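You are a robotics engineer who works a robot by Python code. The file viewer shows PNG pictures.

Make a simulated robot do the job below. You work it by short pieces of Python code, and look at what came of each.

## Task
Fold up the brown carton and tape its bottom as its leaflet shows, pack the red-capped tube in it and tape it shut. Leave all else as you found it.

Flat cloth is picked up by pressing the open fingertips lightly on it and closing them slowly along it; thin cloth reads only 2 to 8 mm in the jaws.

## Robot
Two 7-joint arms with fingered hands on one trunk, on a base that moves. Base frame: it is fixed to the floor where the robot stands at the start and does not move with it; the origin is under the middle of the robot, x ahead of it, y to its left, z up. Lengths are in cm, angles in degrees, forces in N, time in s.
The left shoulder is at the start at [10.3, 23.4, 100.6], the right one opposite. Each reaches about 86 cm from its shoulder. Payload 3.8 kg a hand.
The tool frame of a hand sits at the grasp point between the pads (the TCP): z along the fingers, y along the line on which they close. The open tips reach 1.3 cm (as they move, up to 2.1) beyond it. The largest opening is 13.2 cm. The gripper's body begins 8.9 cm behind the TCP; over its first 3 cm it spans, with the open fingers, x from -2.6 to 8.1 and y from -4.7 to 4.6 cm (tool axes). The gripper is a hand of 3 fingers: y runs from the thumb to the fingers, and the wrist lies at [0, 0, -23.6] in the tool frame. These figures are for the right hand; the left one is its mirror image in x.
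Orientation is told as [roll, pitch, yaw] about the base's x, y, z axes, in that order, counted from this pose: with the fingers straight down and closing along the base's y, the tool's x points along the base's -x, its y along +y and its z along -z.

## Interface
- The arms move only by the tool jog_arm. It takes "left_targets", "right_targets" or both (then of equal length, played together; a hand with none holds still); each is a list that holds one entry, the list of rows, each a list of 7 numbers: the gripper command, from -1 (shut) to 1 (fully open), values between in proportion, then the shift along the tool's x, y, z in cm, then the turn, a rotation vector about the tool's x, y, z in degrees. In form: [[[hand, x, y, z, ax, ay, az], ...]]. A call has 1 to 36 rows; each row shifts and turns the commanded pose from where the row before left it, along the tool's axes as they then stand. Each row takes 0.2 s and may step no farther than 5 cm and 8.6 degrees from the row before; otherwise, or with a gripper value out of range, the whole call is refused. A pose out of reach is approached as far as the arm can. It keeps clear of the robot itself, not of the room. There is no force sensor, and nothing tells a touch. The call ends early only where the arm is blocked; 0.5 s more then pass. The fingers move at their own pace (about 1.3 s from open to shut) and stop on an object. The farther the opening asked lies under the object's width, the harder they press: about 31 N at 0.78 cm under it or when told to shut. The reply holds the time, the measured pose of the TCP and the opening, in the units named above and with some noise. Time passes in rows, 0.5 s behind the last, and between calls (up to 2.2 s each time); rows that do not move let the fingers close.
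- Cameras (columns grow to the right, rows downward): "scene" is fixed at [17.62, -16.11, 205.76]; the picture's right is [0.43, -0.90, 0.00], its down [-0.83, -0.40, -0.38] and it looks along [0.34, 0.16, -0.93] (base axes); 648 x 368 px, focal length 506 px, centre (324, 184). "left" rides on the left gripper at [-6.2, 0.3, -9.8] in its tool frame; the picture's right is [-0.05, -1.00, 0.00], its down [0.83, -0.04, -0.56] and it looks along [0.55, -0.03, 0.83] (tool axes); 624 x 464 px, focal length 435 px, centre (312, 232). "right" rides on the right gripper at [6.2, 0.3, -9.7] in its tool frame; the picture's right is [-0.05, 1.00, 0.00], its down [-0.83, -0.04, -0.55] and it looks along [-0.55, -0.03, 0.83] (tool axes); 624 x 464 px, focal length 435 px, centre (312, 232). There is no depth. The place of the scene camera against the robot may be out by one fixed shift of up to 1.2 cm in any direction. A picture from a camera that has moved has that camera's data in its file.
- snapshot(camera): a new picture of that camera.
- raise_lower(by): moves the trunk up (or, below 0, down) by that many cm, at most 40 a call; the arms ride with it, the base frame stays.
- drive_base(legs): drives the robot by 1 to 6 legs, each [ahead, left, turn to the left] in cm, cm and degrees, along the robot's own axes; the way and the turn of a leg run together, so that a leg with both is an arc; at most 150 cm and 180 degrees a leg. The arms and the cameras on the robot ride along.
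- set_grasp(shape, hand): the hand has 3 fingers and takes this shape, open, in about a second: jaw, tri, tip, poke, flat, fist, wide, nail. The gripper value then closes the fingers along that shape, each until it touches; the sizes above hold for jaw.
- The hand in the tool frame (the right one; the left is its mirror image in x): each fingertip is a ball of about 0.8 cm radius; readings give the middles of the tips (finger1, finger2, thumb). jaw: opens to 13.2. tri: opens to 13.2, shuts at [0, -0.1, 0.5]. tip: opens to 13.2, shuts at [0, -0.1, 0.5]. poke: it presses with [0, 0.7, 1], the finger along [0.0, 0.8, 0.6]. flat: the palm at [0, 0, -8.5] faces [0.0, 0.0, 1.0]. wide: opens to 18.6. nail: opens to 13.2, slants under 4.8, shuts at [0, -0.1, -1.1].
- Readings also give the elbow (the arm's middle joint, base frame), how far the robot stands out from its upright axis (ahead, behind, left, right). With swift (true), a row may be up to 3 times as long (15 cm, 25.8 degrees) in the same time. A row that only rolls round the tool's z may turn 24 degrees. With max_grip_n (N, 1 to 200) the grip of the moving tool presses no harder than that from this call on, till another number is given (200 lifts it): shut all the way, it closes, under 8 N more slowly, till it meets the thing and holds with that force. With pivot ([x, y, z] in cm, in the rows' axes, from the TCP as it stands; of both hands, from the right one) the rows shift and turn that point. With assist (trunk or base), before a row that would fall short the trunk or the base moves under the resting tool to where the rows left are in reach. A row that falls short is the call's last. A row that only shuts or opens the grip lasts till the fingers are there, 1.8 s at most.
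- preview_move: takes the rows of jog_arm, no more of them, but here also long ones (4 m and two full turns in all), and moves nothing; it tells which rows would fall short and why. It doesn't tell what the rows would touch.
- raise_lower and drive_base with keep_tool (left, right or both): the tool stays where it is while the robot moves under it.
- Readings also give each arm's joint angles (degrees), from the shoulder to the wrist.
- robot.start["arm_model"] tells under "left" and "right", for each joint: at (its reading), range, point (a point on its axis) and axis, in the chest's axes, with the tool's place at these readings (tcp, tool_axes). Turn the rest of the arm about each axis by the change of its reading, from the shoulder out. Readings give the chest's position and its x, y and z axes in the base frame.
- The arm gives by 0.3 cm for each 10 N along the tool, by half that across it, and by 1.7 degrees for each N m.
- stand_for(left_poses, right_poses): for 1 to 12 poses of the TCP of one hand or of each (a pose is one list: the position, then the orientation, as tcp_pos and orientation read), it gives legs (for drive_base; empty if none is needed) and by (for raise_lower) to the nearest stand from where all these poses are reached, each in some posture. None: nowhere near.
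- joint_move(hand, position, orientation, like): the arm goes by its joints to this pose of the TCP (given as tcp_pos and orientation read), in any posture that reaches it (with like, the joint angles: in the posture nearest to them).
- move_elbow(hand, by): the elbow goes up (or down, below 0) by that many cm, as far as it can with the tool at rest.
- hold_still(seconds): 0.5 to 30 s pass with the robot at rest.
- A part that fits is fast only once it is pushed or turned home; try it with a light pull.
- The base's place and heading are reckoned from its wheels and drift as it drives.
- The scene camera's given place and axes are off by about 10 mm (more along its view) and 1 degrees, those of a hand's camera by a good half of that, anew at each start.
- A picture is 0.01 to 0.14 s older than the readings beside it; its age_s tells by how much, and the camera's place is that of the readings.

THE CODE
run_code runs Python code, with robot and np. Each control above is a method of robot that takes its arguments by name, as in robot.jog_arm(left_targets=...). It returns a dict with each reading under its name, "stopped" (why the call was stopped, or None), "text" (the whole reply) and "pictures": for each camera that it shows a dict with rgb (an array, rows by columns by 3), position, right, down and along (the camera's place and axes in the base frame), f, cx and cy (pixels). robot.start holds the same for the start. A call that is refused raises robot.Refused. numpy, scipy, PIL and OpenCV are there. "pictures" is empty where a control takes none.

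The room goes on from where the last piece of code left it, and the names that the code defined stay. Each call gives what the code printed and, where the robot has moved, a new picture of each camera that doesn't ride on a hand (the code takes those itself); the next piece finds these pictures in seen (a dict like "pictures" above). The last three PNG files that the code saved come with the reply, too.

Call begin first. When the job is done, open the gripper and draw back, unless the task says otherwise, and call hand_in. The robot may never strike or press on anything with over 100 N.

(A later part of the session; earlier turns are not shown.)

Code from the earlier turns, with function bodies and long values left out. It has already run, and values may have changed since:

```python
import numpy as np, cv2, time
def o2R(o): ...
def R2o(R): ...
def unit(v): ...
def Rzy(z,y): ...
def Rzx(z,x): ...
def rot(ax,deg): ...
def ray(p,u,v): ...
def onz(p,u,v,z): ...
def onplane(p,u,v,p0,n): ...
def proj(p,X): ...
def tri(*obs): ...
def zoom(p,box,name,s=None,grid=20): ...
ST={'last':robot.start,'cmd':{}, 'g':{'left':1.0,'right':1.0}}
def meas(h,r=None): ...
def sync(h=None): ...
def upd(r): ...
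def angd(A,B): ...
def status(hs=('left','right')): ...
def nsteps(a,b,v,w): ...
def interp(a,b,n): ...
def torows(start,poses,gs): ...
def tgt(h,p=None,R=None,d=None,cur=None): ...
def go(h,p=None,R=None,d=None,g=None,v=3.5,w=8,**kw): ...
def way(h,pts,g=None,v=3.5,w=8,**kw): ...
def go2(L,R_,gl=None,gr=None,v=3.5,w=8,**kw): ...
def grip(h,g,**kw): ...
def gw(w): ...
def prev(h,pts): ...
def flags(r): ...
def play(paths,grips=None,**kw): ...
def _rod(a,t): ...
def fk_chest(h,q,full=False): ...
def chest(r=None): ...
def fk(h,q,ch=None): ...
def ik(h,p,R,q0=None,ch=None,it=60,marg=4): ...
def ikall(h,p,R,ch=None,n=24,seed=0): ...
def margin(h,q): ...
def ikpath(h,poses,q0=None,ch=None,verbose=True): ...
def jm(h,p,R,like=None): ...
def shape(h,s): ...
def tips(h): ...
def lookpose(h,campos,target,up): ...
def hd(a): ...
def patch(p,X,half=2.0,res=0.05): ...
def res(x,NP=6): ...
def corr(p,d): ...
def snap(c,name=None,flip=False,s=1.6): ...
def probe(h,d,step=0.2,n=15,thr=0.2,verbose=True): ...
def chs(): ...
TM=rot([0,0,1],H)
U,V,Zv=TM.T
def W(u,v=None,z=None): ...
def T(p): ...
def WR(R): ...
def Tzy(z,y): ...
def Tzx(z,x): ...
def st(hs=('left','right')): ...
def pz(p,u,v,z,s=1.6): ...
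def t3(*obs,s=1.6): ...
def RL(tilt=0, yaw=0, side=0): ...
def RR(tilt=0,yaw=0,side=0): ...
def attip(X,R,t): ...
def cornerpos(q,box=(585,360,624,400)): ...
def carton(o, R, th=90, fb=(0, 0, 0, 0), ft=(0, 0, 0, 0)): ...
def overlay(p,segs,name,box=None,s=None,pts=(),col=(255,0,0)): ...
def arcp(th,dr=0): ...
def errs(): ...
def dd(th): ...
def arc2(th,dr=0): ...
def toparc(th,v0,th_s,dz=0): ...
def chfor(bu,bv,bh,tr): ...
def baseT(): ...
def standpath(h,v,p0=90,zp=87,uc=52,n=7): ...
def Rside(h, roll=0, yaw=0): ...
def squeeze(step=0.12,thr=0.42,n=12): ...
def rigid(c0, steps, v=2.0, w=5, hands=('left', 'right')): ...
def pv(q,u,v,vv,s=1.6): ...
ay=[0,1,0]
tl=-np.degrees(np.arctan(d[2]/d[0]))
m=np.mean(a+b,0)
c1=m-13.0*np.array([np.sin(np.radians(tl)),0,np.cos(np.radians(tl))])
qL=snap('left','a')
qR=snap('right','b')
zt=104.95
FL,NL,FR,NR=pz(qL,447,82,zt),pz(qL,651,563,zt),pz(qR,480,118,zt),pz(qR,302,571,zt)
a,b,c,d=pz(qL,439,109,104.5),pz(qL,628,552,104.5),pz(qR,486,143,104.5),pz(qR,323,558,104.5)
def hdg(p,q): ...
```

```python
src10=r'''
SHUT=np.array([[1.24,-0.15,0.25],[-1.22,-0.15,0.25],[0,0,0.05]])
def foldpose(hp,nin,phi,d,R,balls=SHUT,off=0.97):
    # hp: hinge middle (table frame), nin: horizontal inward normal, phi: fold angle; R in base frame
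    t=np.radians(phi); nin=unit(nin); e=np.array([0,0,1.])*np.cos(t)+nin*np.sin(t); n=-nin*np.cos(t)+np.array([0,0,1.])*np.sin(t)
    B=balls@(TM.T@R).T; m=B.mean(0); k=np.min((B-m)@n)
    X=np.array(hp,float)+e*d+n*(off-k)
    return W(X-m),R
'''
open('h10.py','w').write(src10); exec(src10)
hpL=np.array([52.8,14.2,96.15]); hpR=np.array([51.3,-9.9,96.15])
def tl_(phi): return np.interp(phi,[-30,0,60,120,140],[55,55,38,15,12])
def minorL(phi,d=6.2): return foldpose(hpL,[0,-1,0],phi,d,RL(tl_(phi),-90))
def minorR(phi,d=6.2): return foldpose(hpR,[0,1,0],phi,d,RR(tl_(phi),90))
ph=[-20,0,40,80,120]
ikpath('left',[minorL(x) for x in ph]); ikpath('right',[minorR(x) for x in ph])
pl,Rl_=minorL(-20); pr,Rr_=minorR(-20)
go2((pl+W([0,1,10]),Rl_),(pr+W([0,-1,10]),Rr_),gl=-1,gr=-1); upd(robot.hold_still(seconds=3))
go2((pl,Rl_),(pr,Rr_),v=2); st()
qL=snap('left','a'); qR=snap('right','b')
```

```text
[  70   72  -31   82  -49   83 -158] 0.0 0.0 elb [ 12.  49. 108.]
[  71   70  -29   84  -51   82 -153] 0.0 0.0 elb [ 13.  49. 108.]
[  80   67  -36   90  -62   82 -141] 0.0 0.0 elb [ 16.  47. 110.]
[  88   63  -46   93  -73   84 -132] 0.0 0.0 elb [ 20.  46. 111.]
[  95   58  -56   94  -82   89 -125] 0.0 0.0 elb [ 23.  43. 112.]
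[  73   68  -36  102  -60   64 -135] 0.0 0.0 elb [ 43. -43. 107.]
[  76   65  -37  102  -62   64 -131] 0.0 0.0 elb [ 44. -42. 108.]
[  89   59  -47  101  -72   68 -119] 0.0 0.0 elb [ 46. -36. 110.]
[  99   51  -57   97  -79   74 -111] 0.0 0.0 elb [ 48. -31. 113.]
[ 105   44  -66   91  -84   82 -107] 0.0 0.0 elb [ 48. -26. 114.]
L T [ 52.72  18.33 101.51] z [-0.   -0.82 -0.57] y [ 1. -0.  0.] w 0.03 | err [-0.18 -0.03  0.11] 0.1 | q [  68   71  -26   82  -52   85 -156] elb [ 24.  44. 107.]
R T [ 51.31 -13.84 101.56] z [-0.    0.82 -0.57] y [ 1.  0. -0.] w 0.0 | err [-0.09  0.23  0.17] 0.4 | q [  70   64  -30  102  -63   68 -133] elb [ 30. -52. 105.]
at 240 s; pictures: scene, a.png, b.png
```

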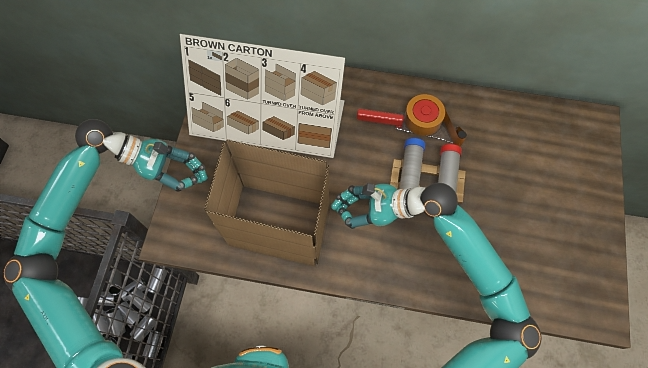

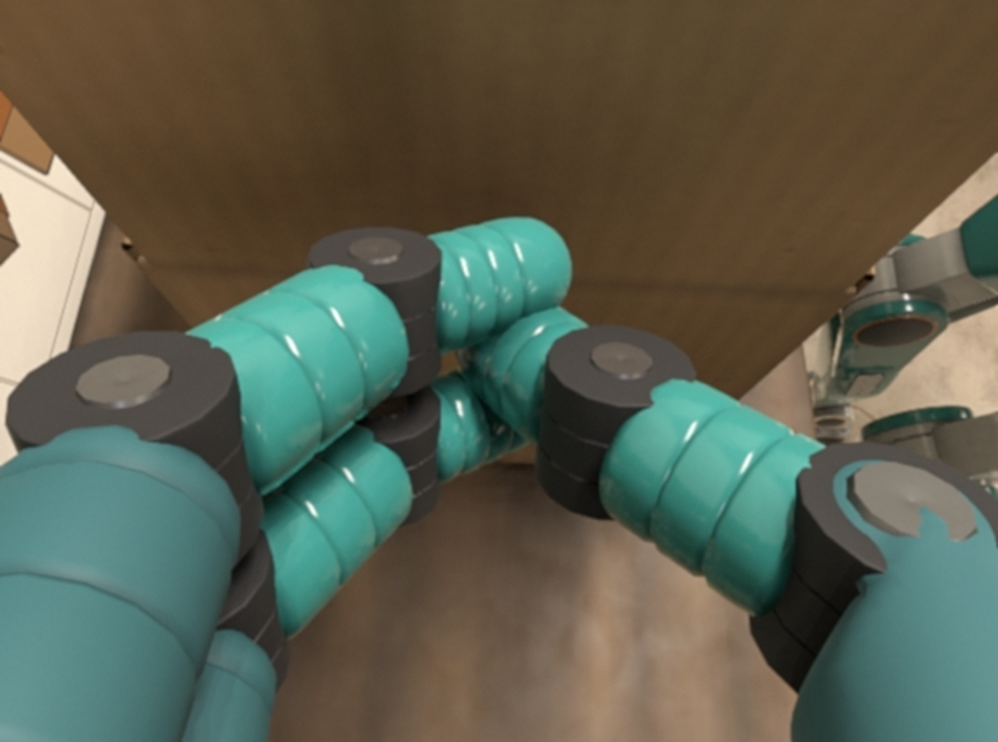

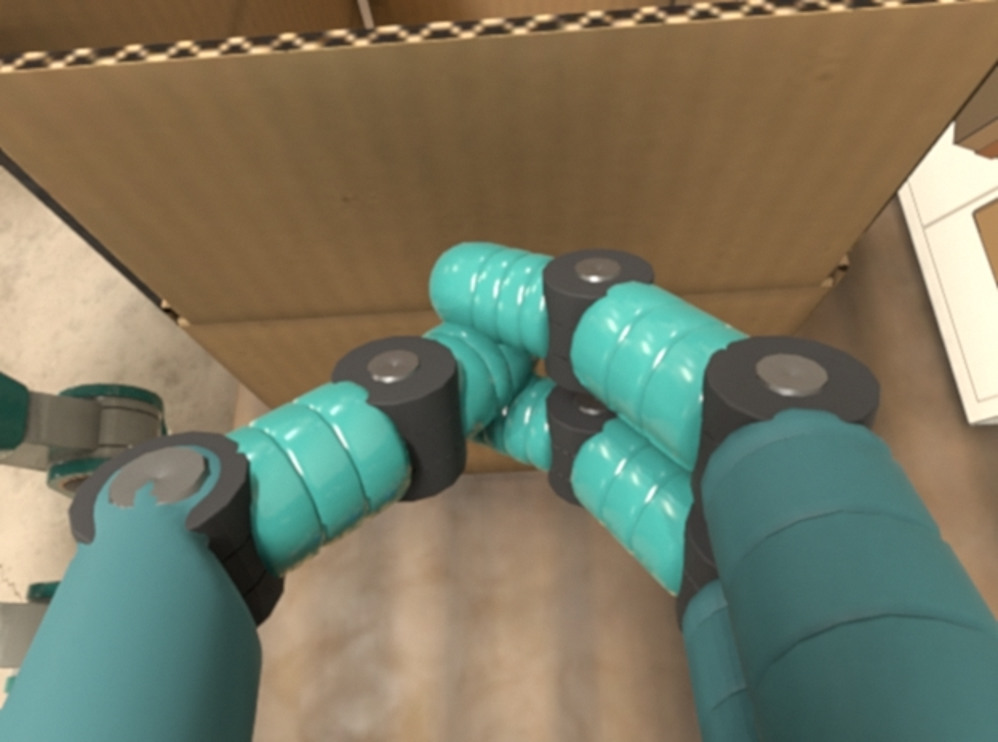

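```python
def minors(phs,d=6.2):
    PL=[];PR=[]
    for x in phs:
        s_=np.clip((x-15)/35,0,1)*0.75
        PL.append(foldpose(hpL-[s_,0,0],[0,-1,0],x,d,RL(tl_(x),-90))); PR.append(foldpose(hpR+[s_,0,0],[0,1,0],x,d,RR(tl_(x),90)))
    return play({'left':PL,'right':PR})
minors(np.linspace(-20,60,21)[1:]); errs()
qL=snap('left','a'); S=snap('scene'); zoom(S,(180,120,360,280),'b.png',grid=0,s=5)
```

```text
Lerr [-0.14 -0.02  0.33] Rerr [-0.05 -0.23  0.48] [-0.01, 0.03, 0.13] [[1.16, -0.43, 0.11], [-1.19, -0.48, 0.06], [0.04, 0.07, 0.0]]
at 247 s; pictures: scene, a.png, b.png
```

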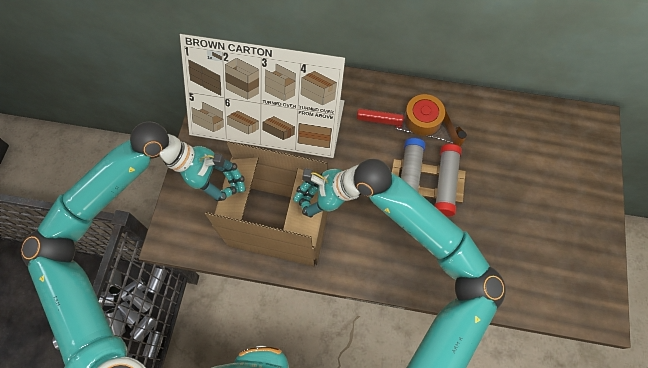

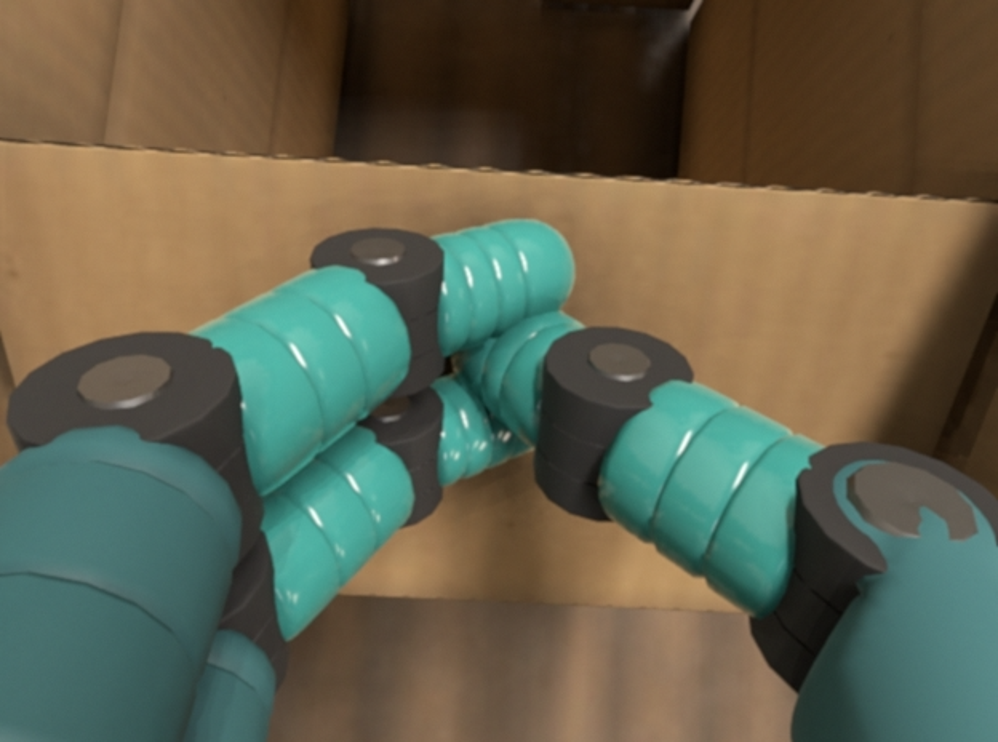

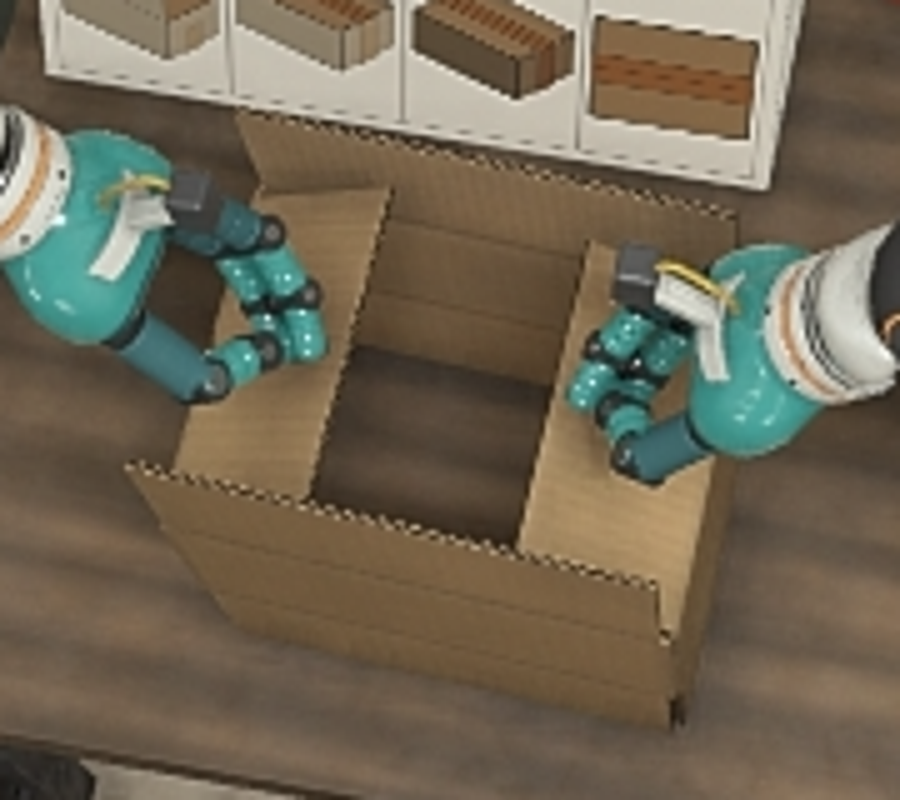

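```python
for a,b in [(60,55),(55,45),(45,30)]:
    PL=[foldpose(hpL-[.75,0,0],[0,-1,0],x,6.2,RL(tl_(x),-90)) for x in np.linspace(a,b,4)[1:]]; PR=[foldpose(hpR+[.75,0,0],[0,1,0],x,6.2,RR(tl_(x),90)) for x in np.linspace(a,b,4)[1:]]
    play({'left':PL,'right':PR}); errs()
qL=snap('left','a'); qR=snap('right','c'); S=snap('scene'); zoom(S,(180,120,360,280),'b.png',grid=0,s=5)
```

```text
Lerr [-0.18 -0.1   0.29] Rerr [-0.2   0.17  0.38] [-0.01, 0.03, 0.13] [[1.16, -0.43, 0.11], [-1.19, -0.48, 0.06], [0.04, 0.07, 0.0]]
Lerr [-0.13 -0.08  0.15] Rerr [-0.05  0.17  0.34] [-0.01, 0.03, 0.13] [[1.19, -0.16, 0.26], [-1.19, -0.17, 0.39], [0.02, -0.13, 0.11]]
Lerr [0.03 0.05 0.18] Rerr [0.   0.15 0.46] [-0.01, 0.03, 0.13] [[1.22, -0.34, 0.19], [-1.15, -0.29, 0.16], [-0.04, 0.16, -0.02]]
at 255 s; pictures: scene, a.png, c.png, b.png
```

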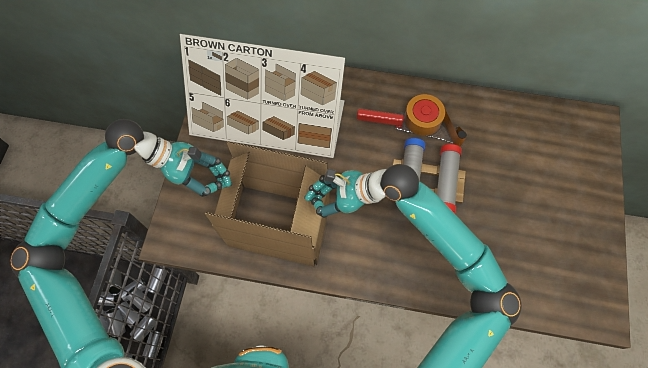

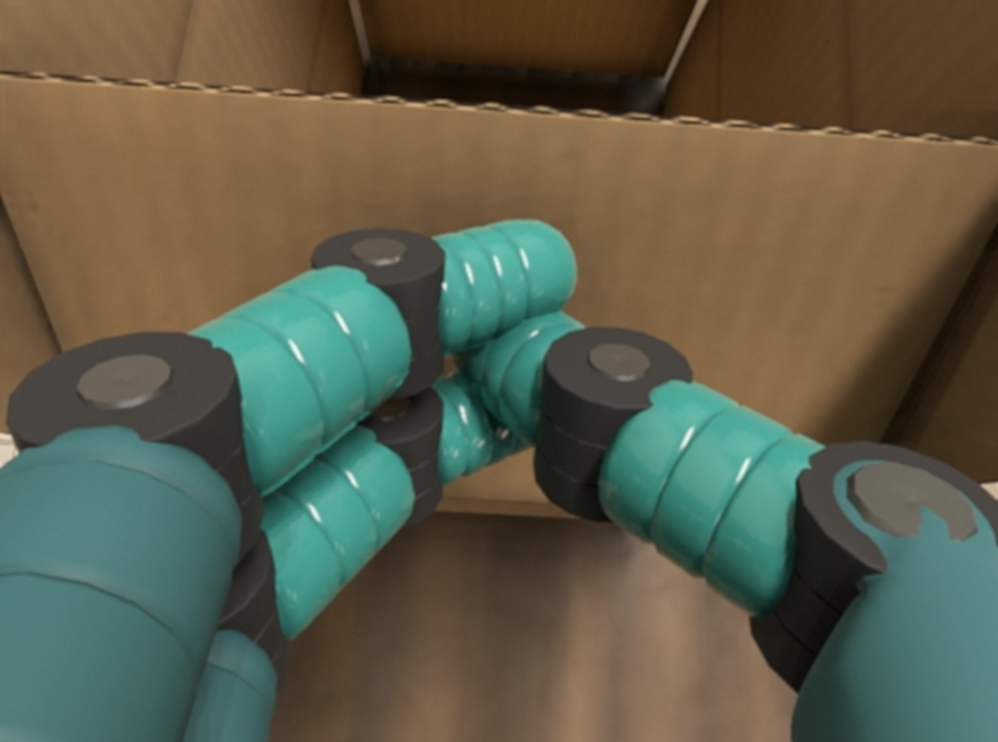

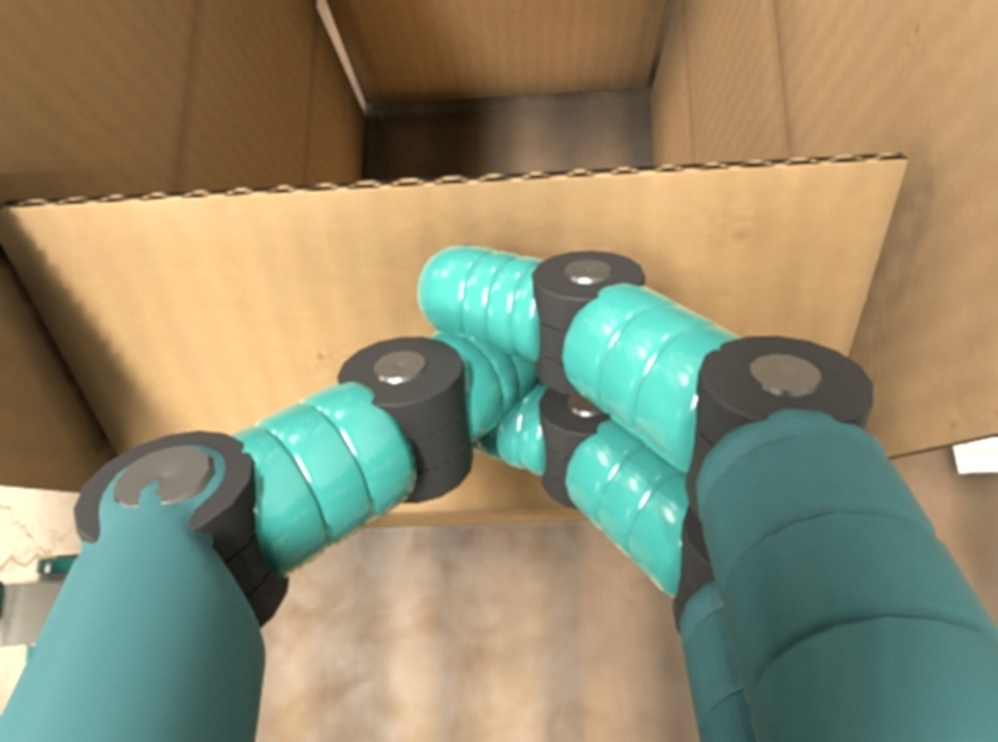

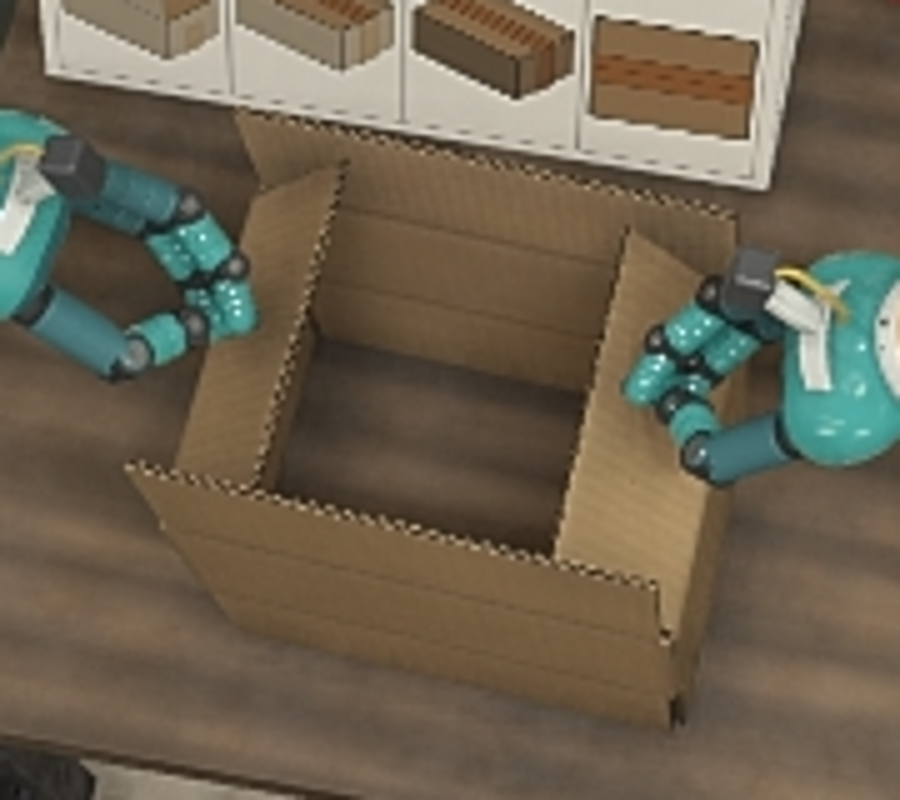

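```python
def minors2(phs,d=6.2,s_=0.75):
    PL=[foldpose(hpL-[s_,0,0],[0,-1,0],x,d,RL(tl_(x),-90)) for x in phs]; PR=[foldpose(hpR+[s_,0,0],[0,1,0],x,d,RR(tl_(x),90)) for x in phs]
    return play({'left':PL,'right':PR})
minors2(np.linspace(30,85,14)[1:]); errs()
minors2(np.linspace(85,116,10)[1:]); errs()
S=snap('scene'); zoom(S,(180,120,360,280),'b.png',grid=0,s=5)
minors2(np.linspace(116,70,10)[1:]); errs()
go2((W(52,15,110),RL(35,-90)),(W(52,-11,110),RR(35,90)),gl=gw(8),gr=gw(8)); upd(robot.hold_still(seconds=1))
qL=snap('left','a'); qR=snap('right','c'); 
```

```text
Lerr [-0.13  0.02  0.31] Rerr [-0.19  0.09  0.52] [-0.01, 0.03, 0.13] [[1.24, -0.29, 0.1], [-1.19, -0.4, 0.14], [-0.04, 0.16, -0.02]]
Lerr [-0.17 -0.23  0.33] Rerr [-0.1   0.19  0.53] [-0.01, 0.03, 0.13] [[1.24, -0.29, 0.1], [-1.19, -0.4, 0.14], [-0.04, 0.16, -0.02]]
Lerr [-0.09 -0.04  0.18] Rerr [-0.06  0.2   0.37] [-0.01, 0.03, 0.13] [[1.24, -0.29, 0.1], [-1.19, -0.4, 0.14], [-0.04, 0.16, -0.02]]
at 267 s; pictures: scene, b.png, a.png, c.png
```

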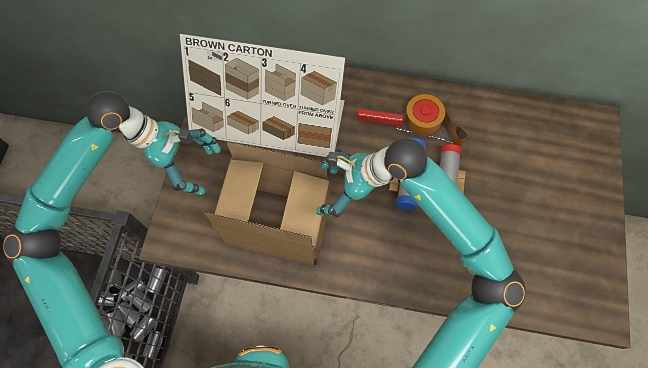

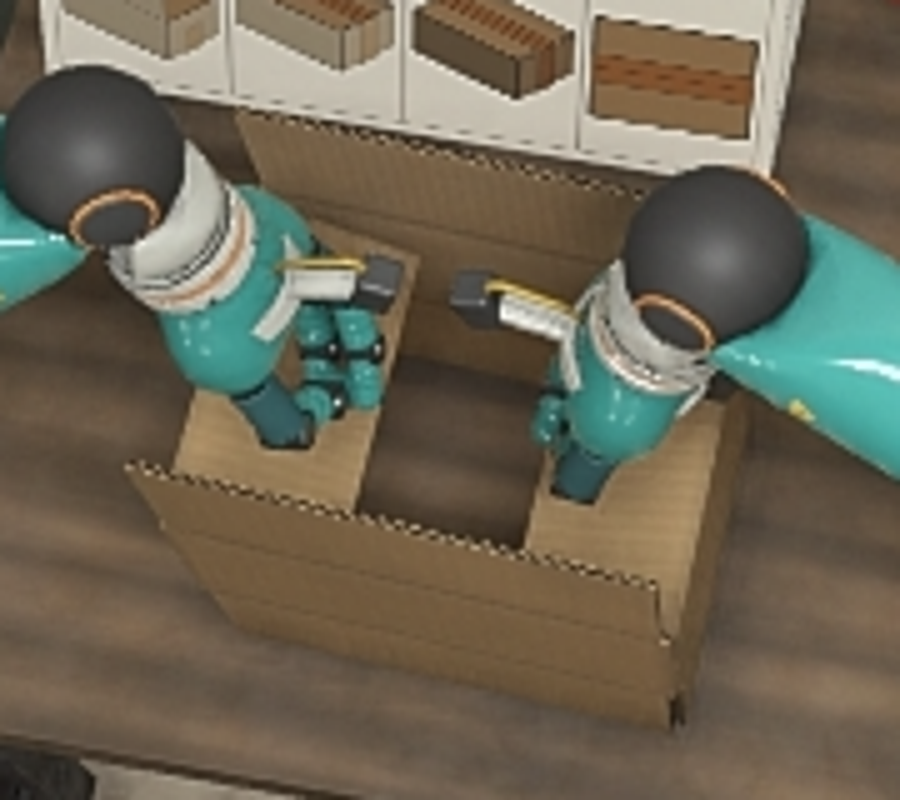

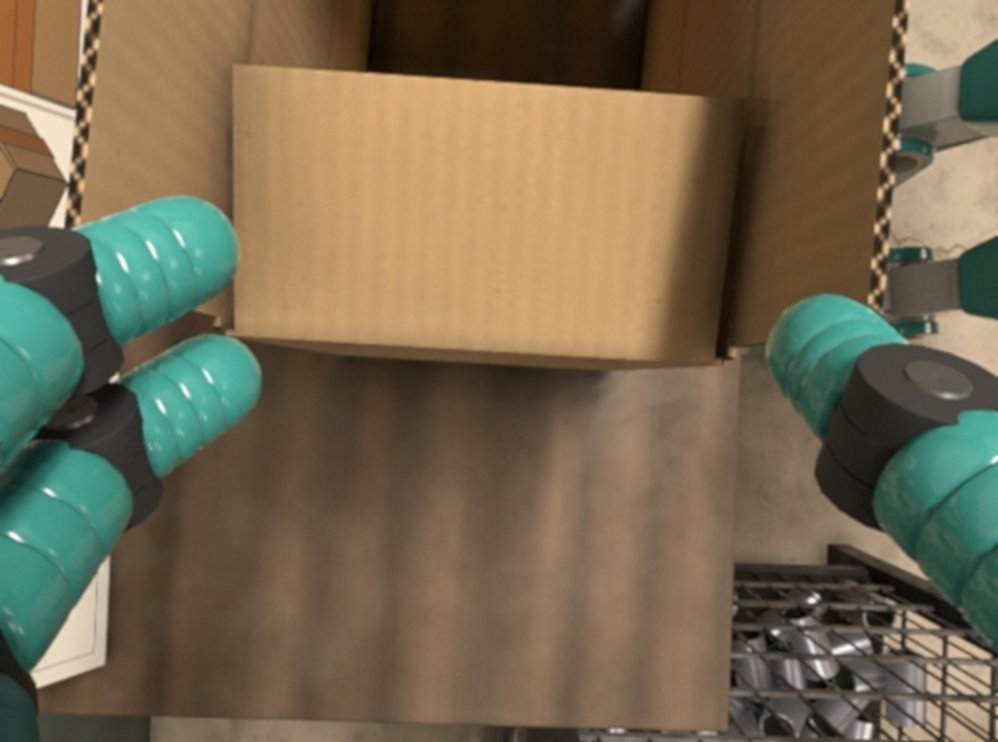

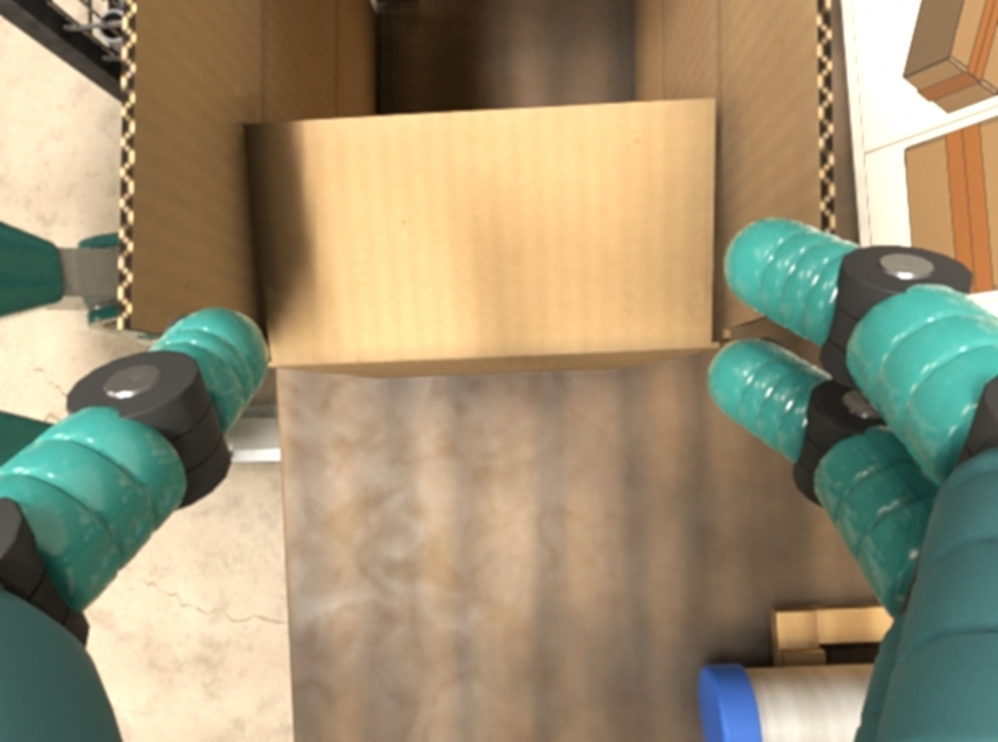

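```python
def zfor(q,a,b,Lw,s=1.6):
    zs=np.linspace(80,110,301); d=[np.linalg.norm(pz(q,*a,z,s)-pz(q,*b,z,s)) for z in zs]; z=zs[np.argmin(abs(np.array(d)-Lw))]; return pz(q,*a,z,s),pz(q,*b,z,s)
for q,t1,t2,h1,h2 in [(qL,(234,64),(748,99),(234,330),(716,360)),(qR,(714,98),(243,124),(712,342),(272,362))]:
    a,b=pz(q,*h1,96.3),pz(q,*h2,96.3); w=np.linalg.norm(a-b); print('hinge',a,b,w,hdg(b,a)); print('tip',zfor(q,t1,t2,w))
print(hdg(pz(qL,73,225,104.95),pz(qL,94,0,104.95)),hdg(pz(qL,876,305,104.95),pz(qL,902,0,104.95)),hdg(pz(qR,123,328,104.95),pz(qR,130,0,104.95)),hdg(pz(qR,828,225,104.95),pz(qR,823,0,104.95)))
print(pz(qL,73,225,104.95),pz(qL,876,305,104.95),pz(qR,123,328,104.95),pz(qR,828,225,104.95))
```

```text
hinge [60.86 13.86 96.3 ] [44.02 14.26 96.3 ] 16.853017491715537 -1.3481185136227223
tip (array([60.66,  5.31, 97.9 ]), array([43.78,  5.64, 97.9 ]))
hinge [ 59.47 -10.21  96.3 ] [42.9  -9.95 96.3 ] 16.564492199890555 -0.9109335867393928
tip (array([59.58, -1.89, 98.3 ]), array([43.01, -1.55, 98.3 ]))
-92.69418510400338 -93.15330631438101 86.37573228791855 87.02897495066557
[ 61.44  12.16 104.95] [ 43.31  13.21 104.95] [ 42.27  -9.42 104.95] [ 60.2   -7.99 104.95]
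at 267 s; pictures: none, as the robot has not moved
```

```python
hpL=np.array([52.45,14.05,96.0]); hpR=np.array([51.2,-10.05,95.8])
pl,Rl_=foldpose(hpL,[0,-1,0],60,6.2,RL(25,-90)); pr,Rr_=foldpose(hpR,[0,1,0],60,6.2,RR(25,90))
go2((pl+[0,0,3],Rl_),(pr+[0,0,3],Rr_),gl=-1,gr=-1); upd(robot.hold_still(seconds=3))
go2((pl,Rl_),(pr,Rr_))
tl_=lambda phi: np.interp(phi,[60,120,140],[25,15,10])
minors2(np.linspace(60,124,17)[1:],s_=0); errs(); minors2(np.linspace(124,75,10)[1:],s_=0)
go2((W(52,15,110),RL(35,-90)),(W(52,-11,110),RR(35,90)),gl=gw(8),gr=gw(8)); upd(robot.hold_still(seconds=1))
qL=snap('left','a'); qR=snap('right'); 
```

```text
Lerr [-0.04 -0.04  0.38] Rerr [0.04 0.21 0.57] [-0.09, 0.27, 0.0] [[1.23, -0.04, 0.26], [-1.25, -0.06, 0.16], [-0.08, 0.21, -0.01]]
at 282 s; pictures: scene, a.png
```

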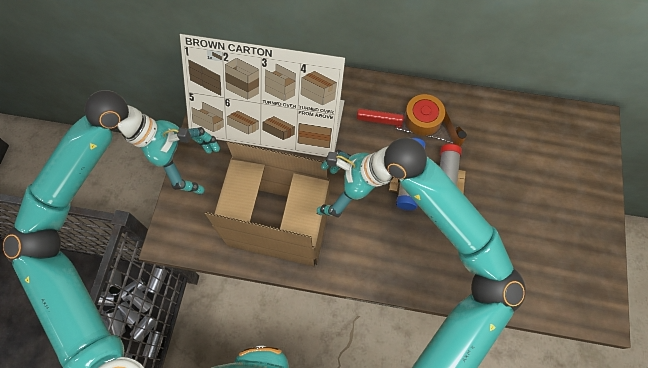

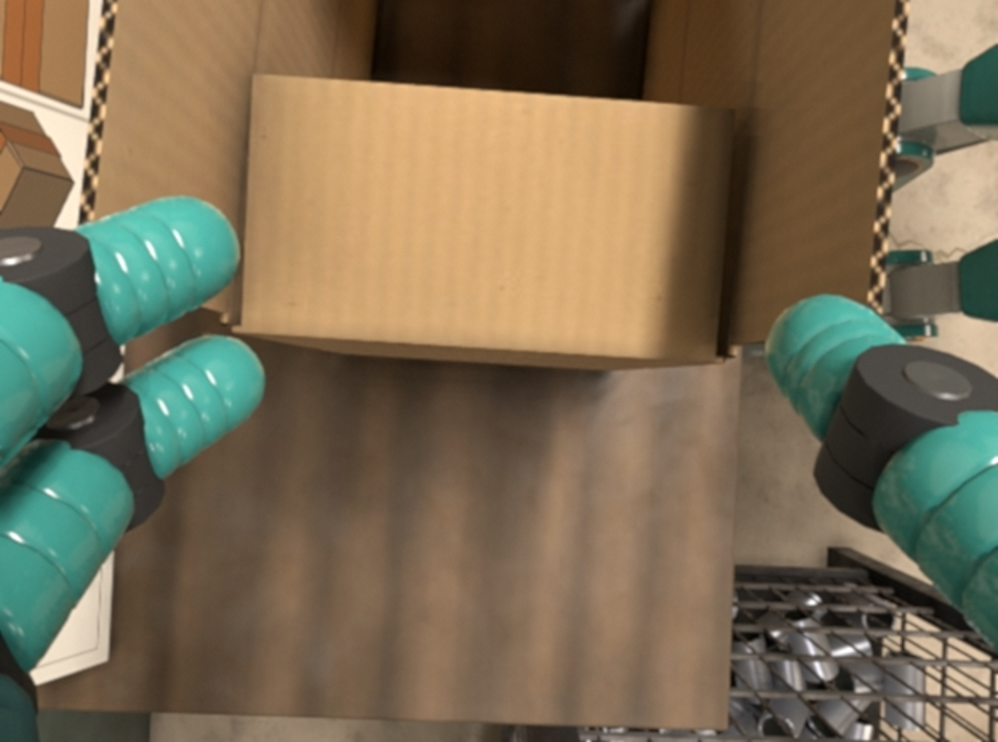

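```python
go2((W(42,26,116),RL(25,-30)),(W(46,-30,114),RR(35,10)),gl=gw(6),gr=gw(7)); 
upd(robot.raise_lower(by=-9)); sync(); go('left',W(32,24,114),RL(10,-40)); st(); print(ST['last']['stands out'],baseT(),ST['last']['trunk travel left (down, up)'])
for bu,bv,tr in [(14,-8,2),(17,-8,2),(17,-8,-4),(20,-10,2)]:
    ch=chfor(bu,bv,0,tr); print(bu,bv,tr)
    ikpath('right',[(W(87.5,-22,81),RR(0,0)),(W(87.5,-22,81),RR(0,-85))],q0=[110,40,-60,60,-100,90,-40],ch=ch)
```

```text
EXTRA {'left hand out of reach, approached as far as the arm can': 'row 4 (row 4: joint 1, 6 at its end (1 is at the shoulder); short by 0.3 cm and 0.0 degrees)'}
STOPPED: None
L T [ 32.4   23.93 113.61] z [ 0.13 -0.12 -0.98] y [ 0.64  0.77 -0.01] w 5.98 | err [0. 0. 0.] 0.0 | q [167 101 -79 113 -46 116 -71] elb [ 16.  46. 118.]
R T [ 45.95 -29.79 105.31] z [ 0.56  0.1  -0.82] y [ 0.17 -0.99 -0.01] w 6.96 | err [0.04 0.21 0.01] 0.2 | q [ 96  90 -13 131 -83 104 -30] elb [ 27. -57. 109.]
[47.9, 28.2, 58.2, 58.9] (np.float64(0.26284045909450826), np.float64(-6.437376398274609), 2.3000000000000007) [-33.0, 15.2]
14 -8 2
[122  24 -73  12 -92  92 -75] 2.0 0.4 elb [ 61. -12. 104.]
[124  15 -77   6 -89  89  -1] 7.2 13.9 elb [ 59.  -7. 104.]
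17 -8 2
[118  31 -66  30 -98  94 -65] 0.0 0.0 elb [ 65. -15. 103.]
[118  31 -66  30 -98  94  19] 0.0 0.0 elb [ 65. -15. 103.]
17 -8 -4
[125  36 -64  37 -97 100 -62] 0.0 0.0 elb [ 67. -17. 100.]
[125  36 -65  37 -97 100  23] 0.0 0.1 elb [ 67. -16. 100.]
20 -10 2
[115  37 -65  49 -97  95 -53] 0.0 0.0 elb [ 70. -20. 102.]
[115  37 -65  49 -97  95  32] 0.0 0.1 elb [ 70. -20. 102.]
at 288 s; pictures: scene
```

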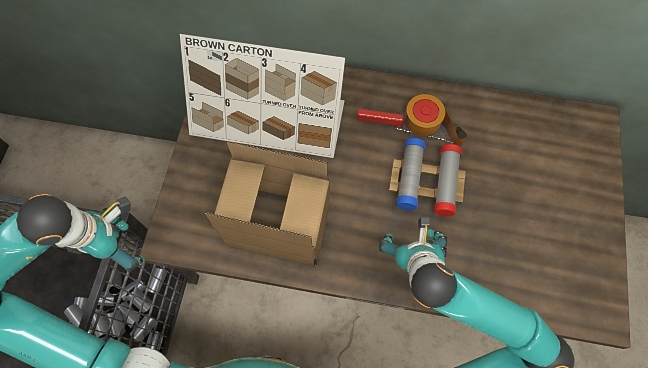

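```python
def drive_to(bu,bv,bh=0,**kw):
    u,v,h=baseT(); d=rot([0,0,1],-h)@np.array([bu-u,bv-v,0]); legs=[[float(d[0]),float(d[1]),0.0]]
    if abs(bh-h)>0.7: legs.append([0,0,float(bh-h)])
    r=upd(robot.drive_base(legs=legs,**kw)); sync(); print('base',np.round(baseT(),1),r['stopped'],{k:v for k,v in r.items() if k not in robot.start})
drive_to(19.5,-10)
p,R=lookpose('right',W(90,-33,108),W(89.5,-33,80),U); go('right',p,R); upd(robot.hold_still(seconds=0.5)); g1=snap('right','a',s=2)
p,R=lookpose('right',W(87,-42,97),W(87,-42,80),U); go('right',p,R); upd(robot.hold_still(seconds=0.5)); g2=snap('right','b',s=2); st()
```

```text
base [ 19.3 -10.   -0.2] None {}
L T [ 52.56  19.21 113.6 ] z [ 0.13 -0.13 -0.98] y [ 0.67  0.74 -0.01] w 5.98 | err [ 0.1  -0.05 -0.04] 0.0 | q [166 101 -78 113 -46 116 -71] elb [ 37.  42. 118.]
R T [ 87.22 -42.24  85.41] z [ 0.56  0.   -0.83] y [ 0.05 -1.    0.03] w 6.96 | err [ 0.12 -0.21 -0.02] 0.3 | q [  84   74  -39   96 -117   75  -53] elb [ 50. -59.  99.]
at 295 s; pictures: scene, a.png, b.png
```

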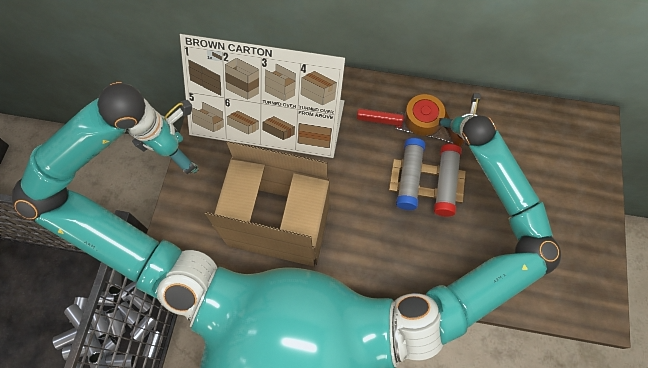

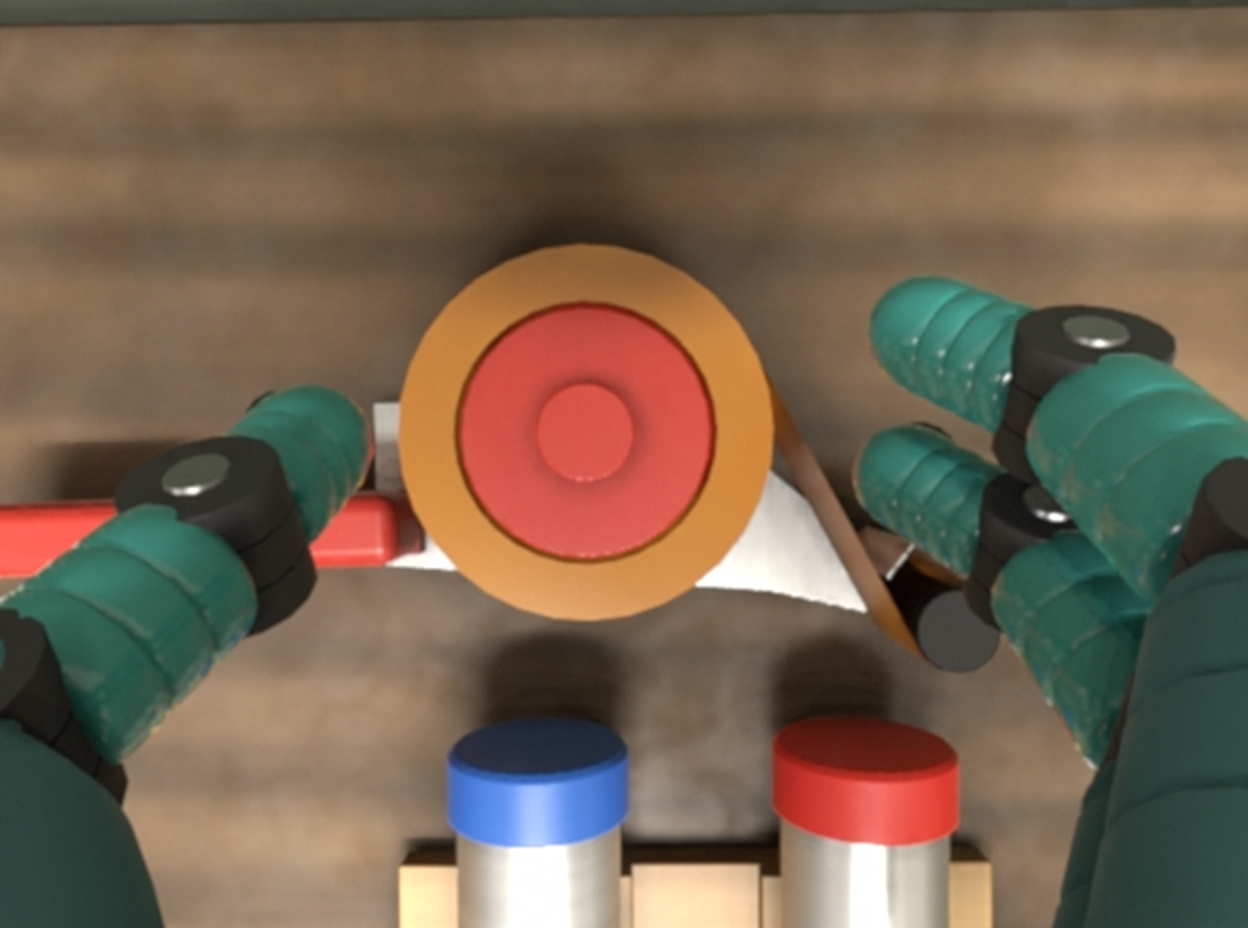

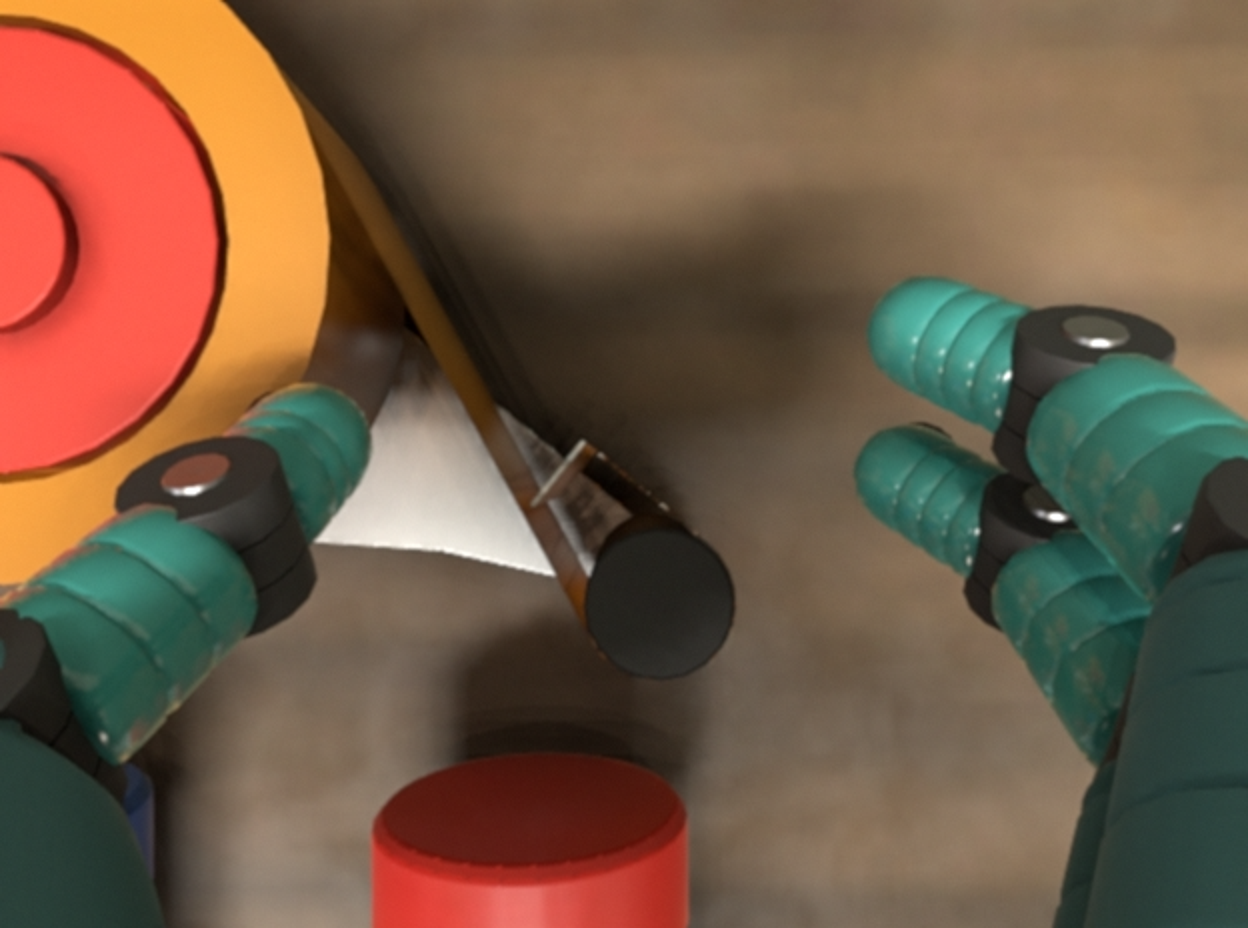

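```python
go('right',d=[0,0,9])
p,R=lookpose('right',W(88,-23,106),W(88,-23,80),U); go('right',p,R,g=1); upd(robot.hold_still(seconds=2.5)); g3=snap('right','a',s=2)
print('roller',t3((g1,957,629),(g2,660,603),s=2)); print('blade tip',t3((g1,913,545),(g2,583,442),s=2)); print('blade root',t3((g1,888,579),(g2,534,504),s=2)); print('hub',t3((g1,585,432),(g2,-18,243),s=2))
zoom(g2,(240,190,400,350),'b.png',grid=10)
```

```text
roller (array([ 84.58, -42.77,  83.21]), array([0.06, 0.06]))
blade tip (array([ 87.14, -41.52,  83.34]), array([0.15, 0.15]))
blade root (array([ 86.17, -40.74,  83.42]), array([0.13, 0.13]))
hub (array([ 90.49, -32.06,  83.68]), array([0.09, 0.09]))
at 300 s; pictures: scene, a.png, b.png
```

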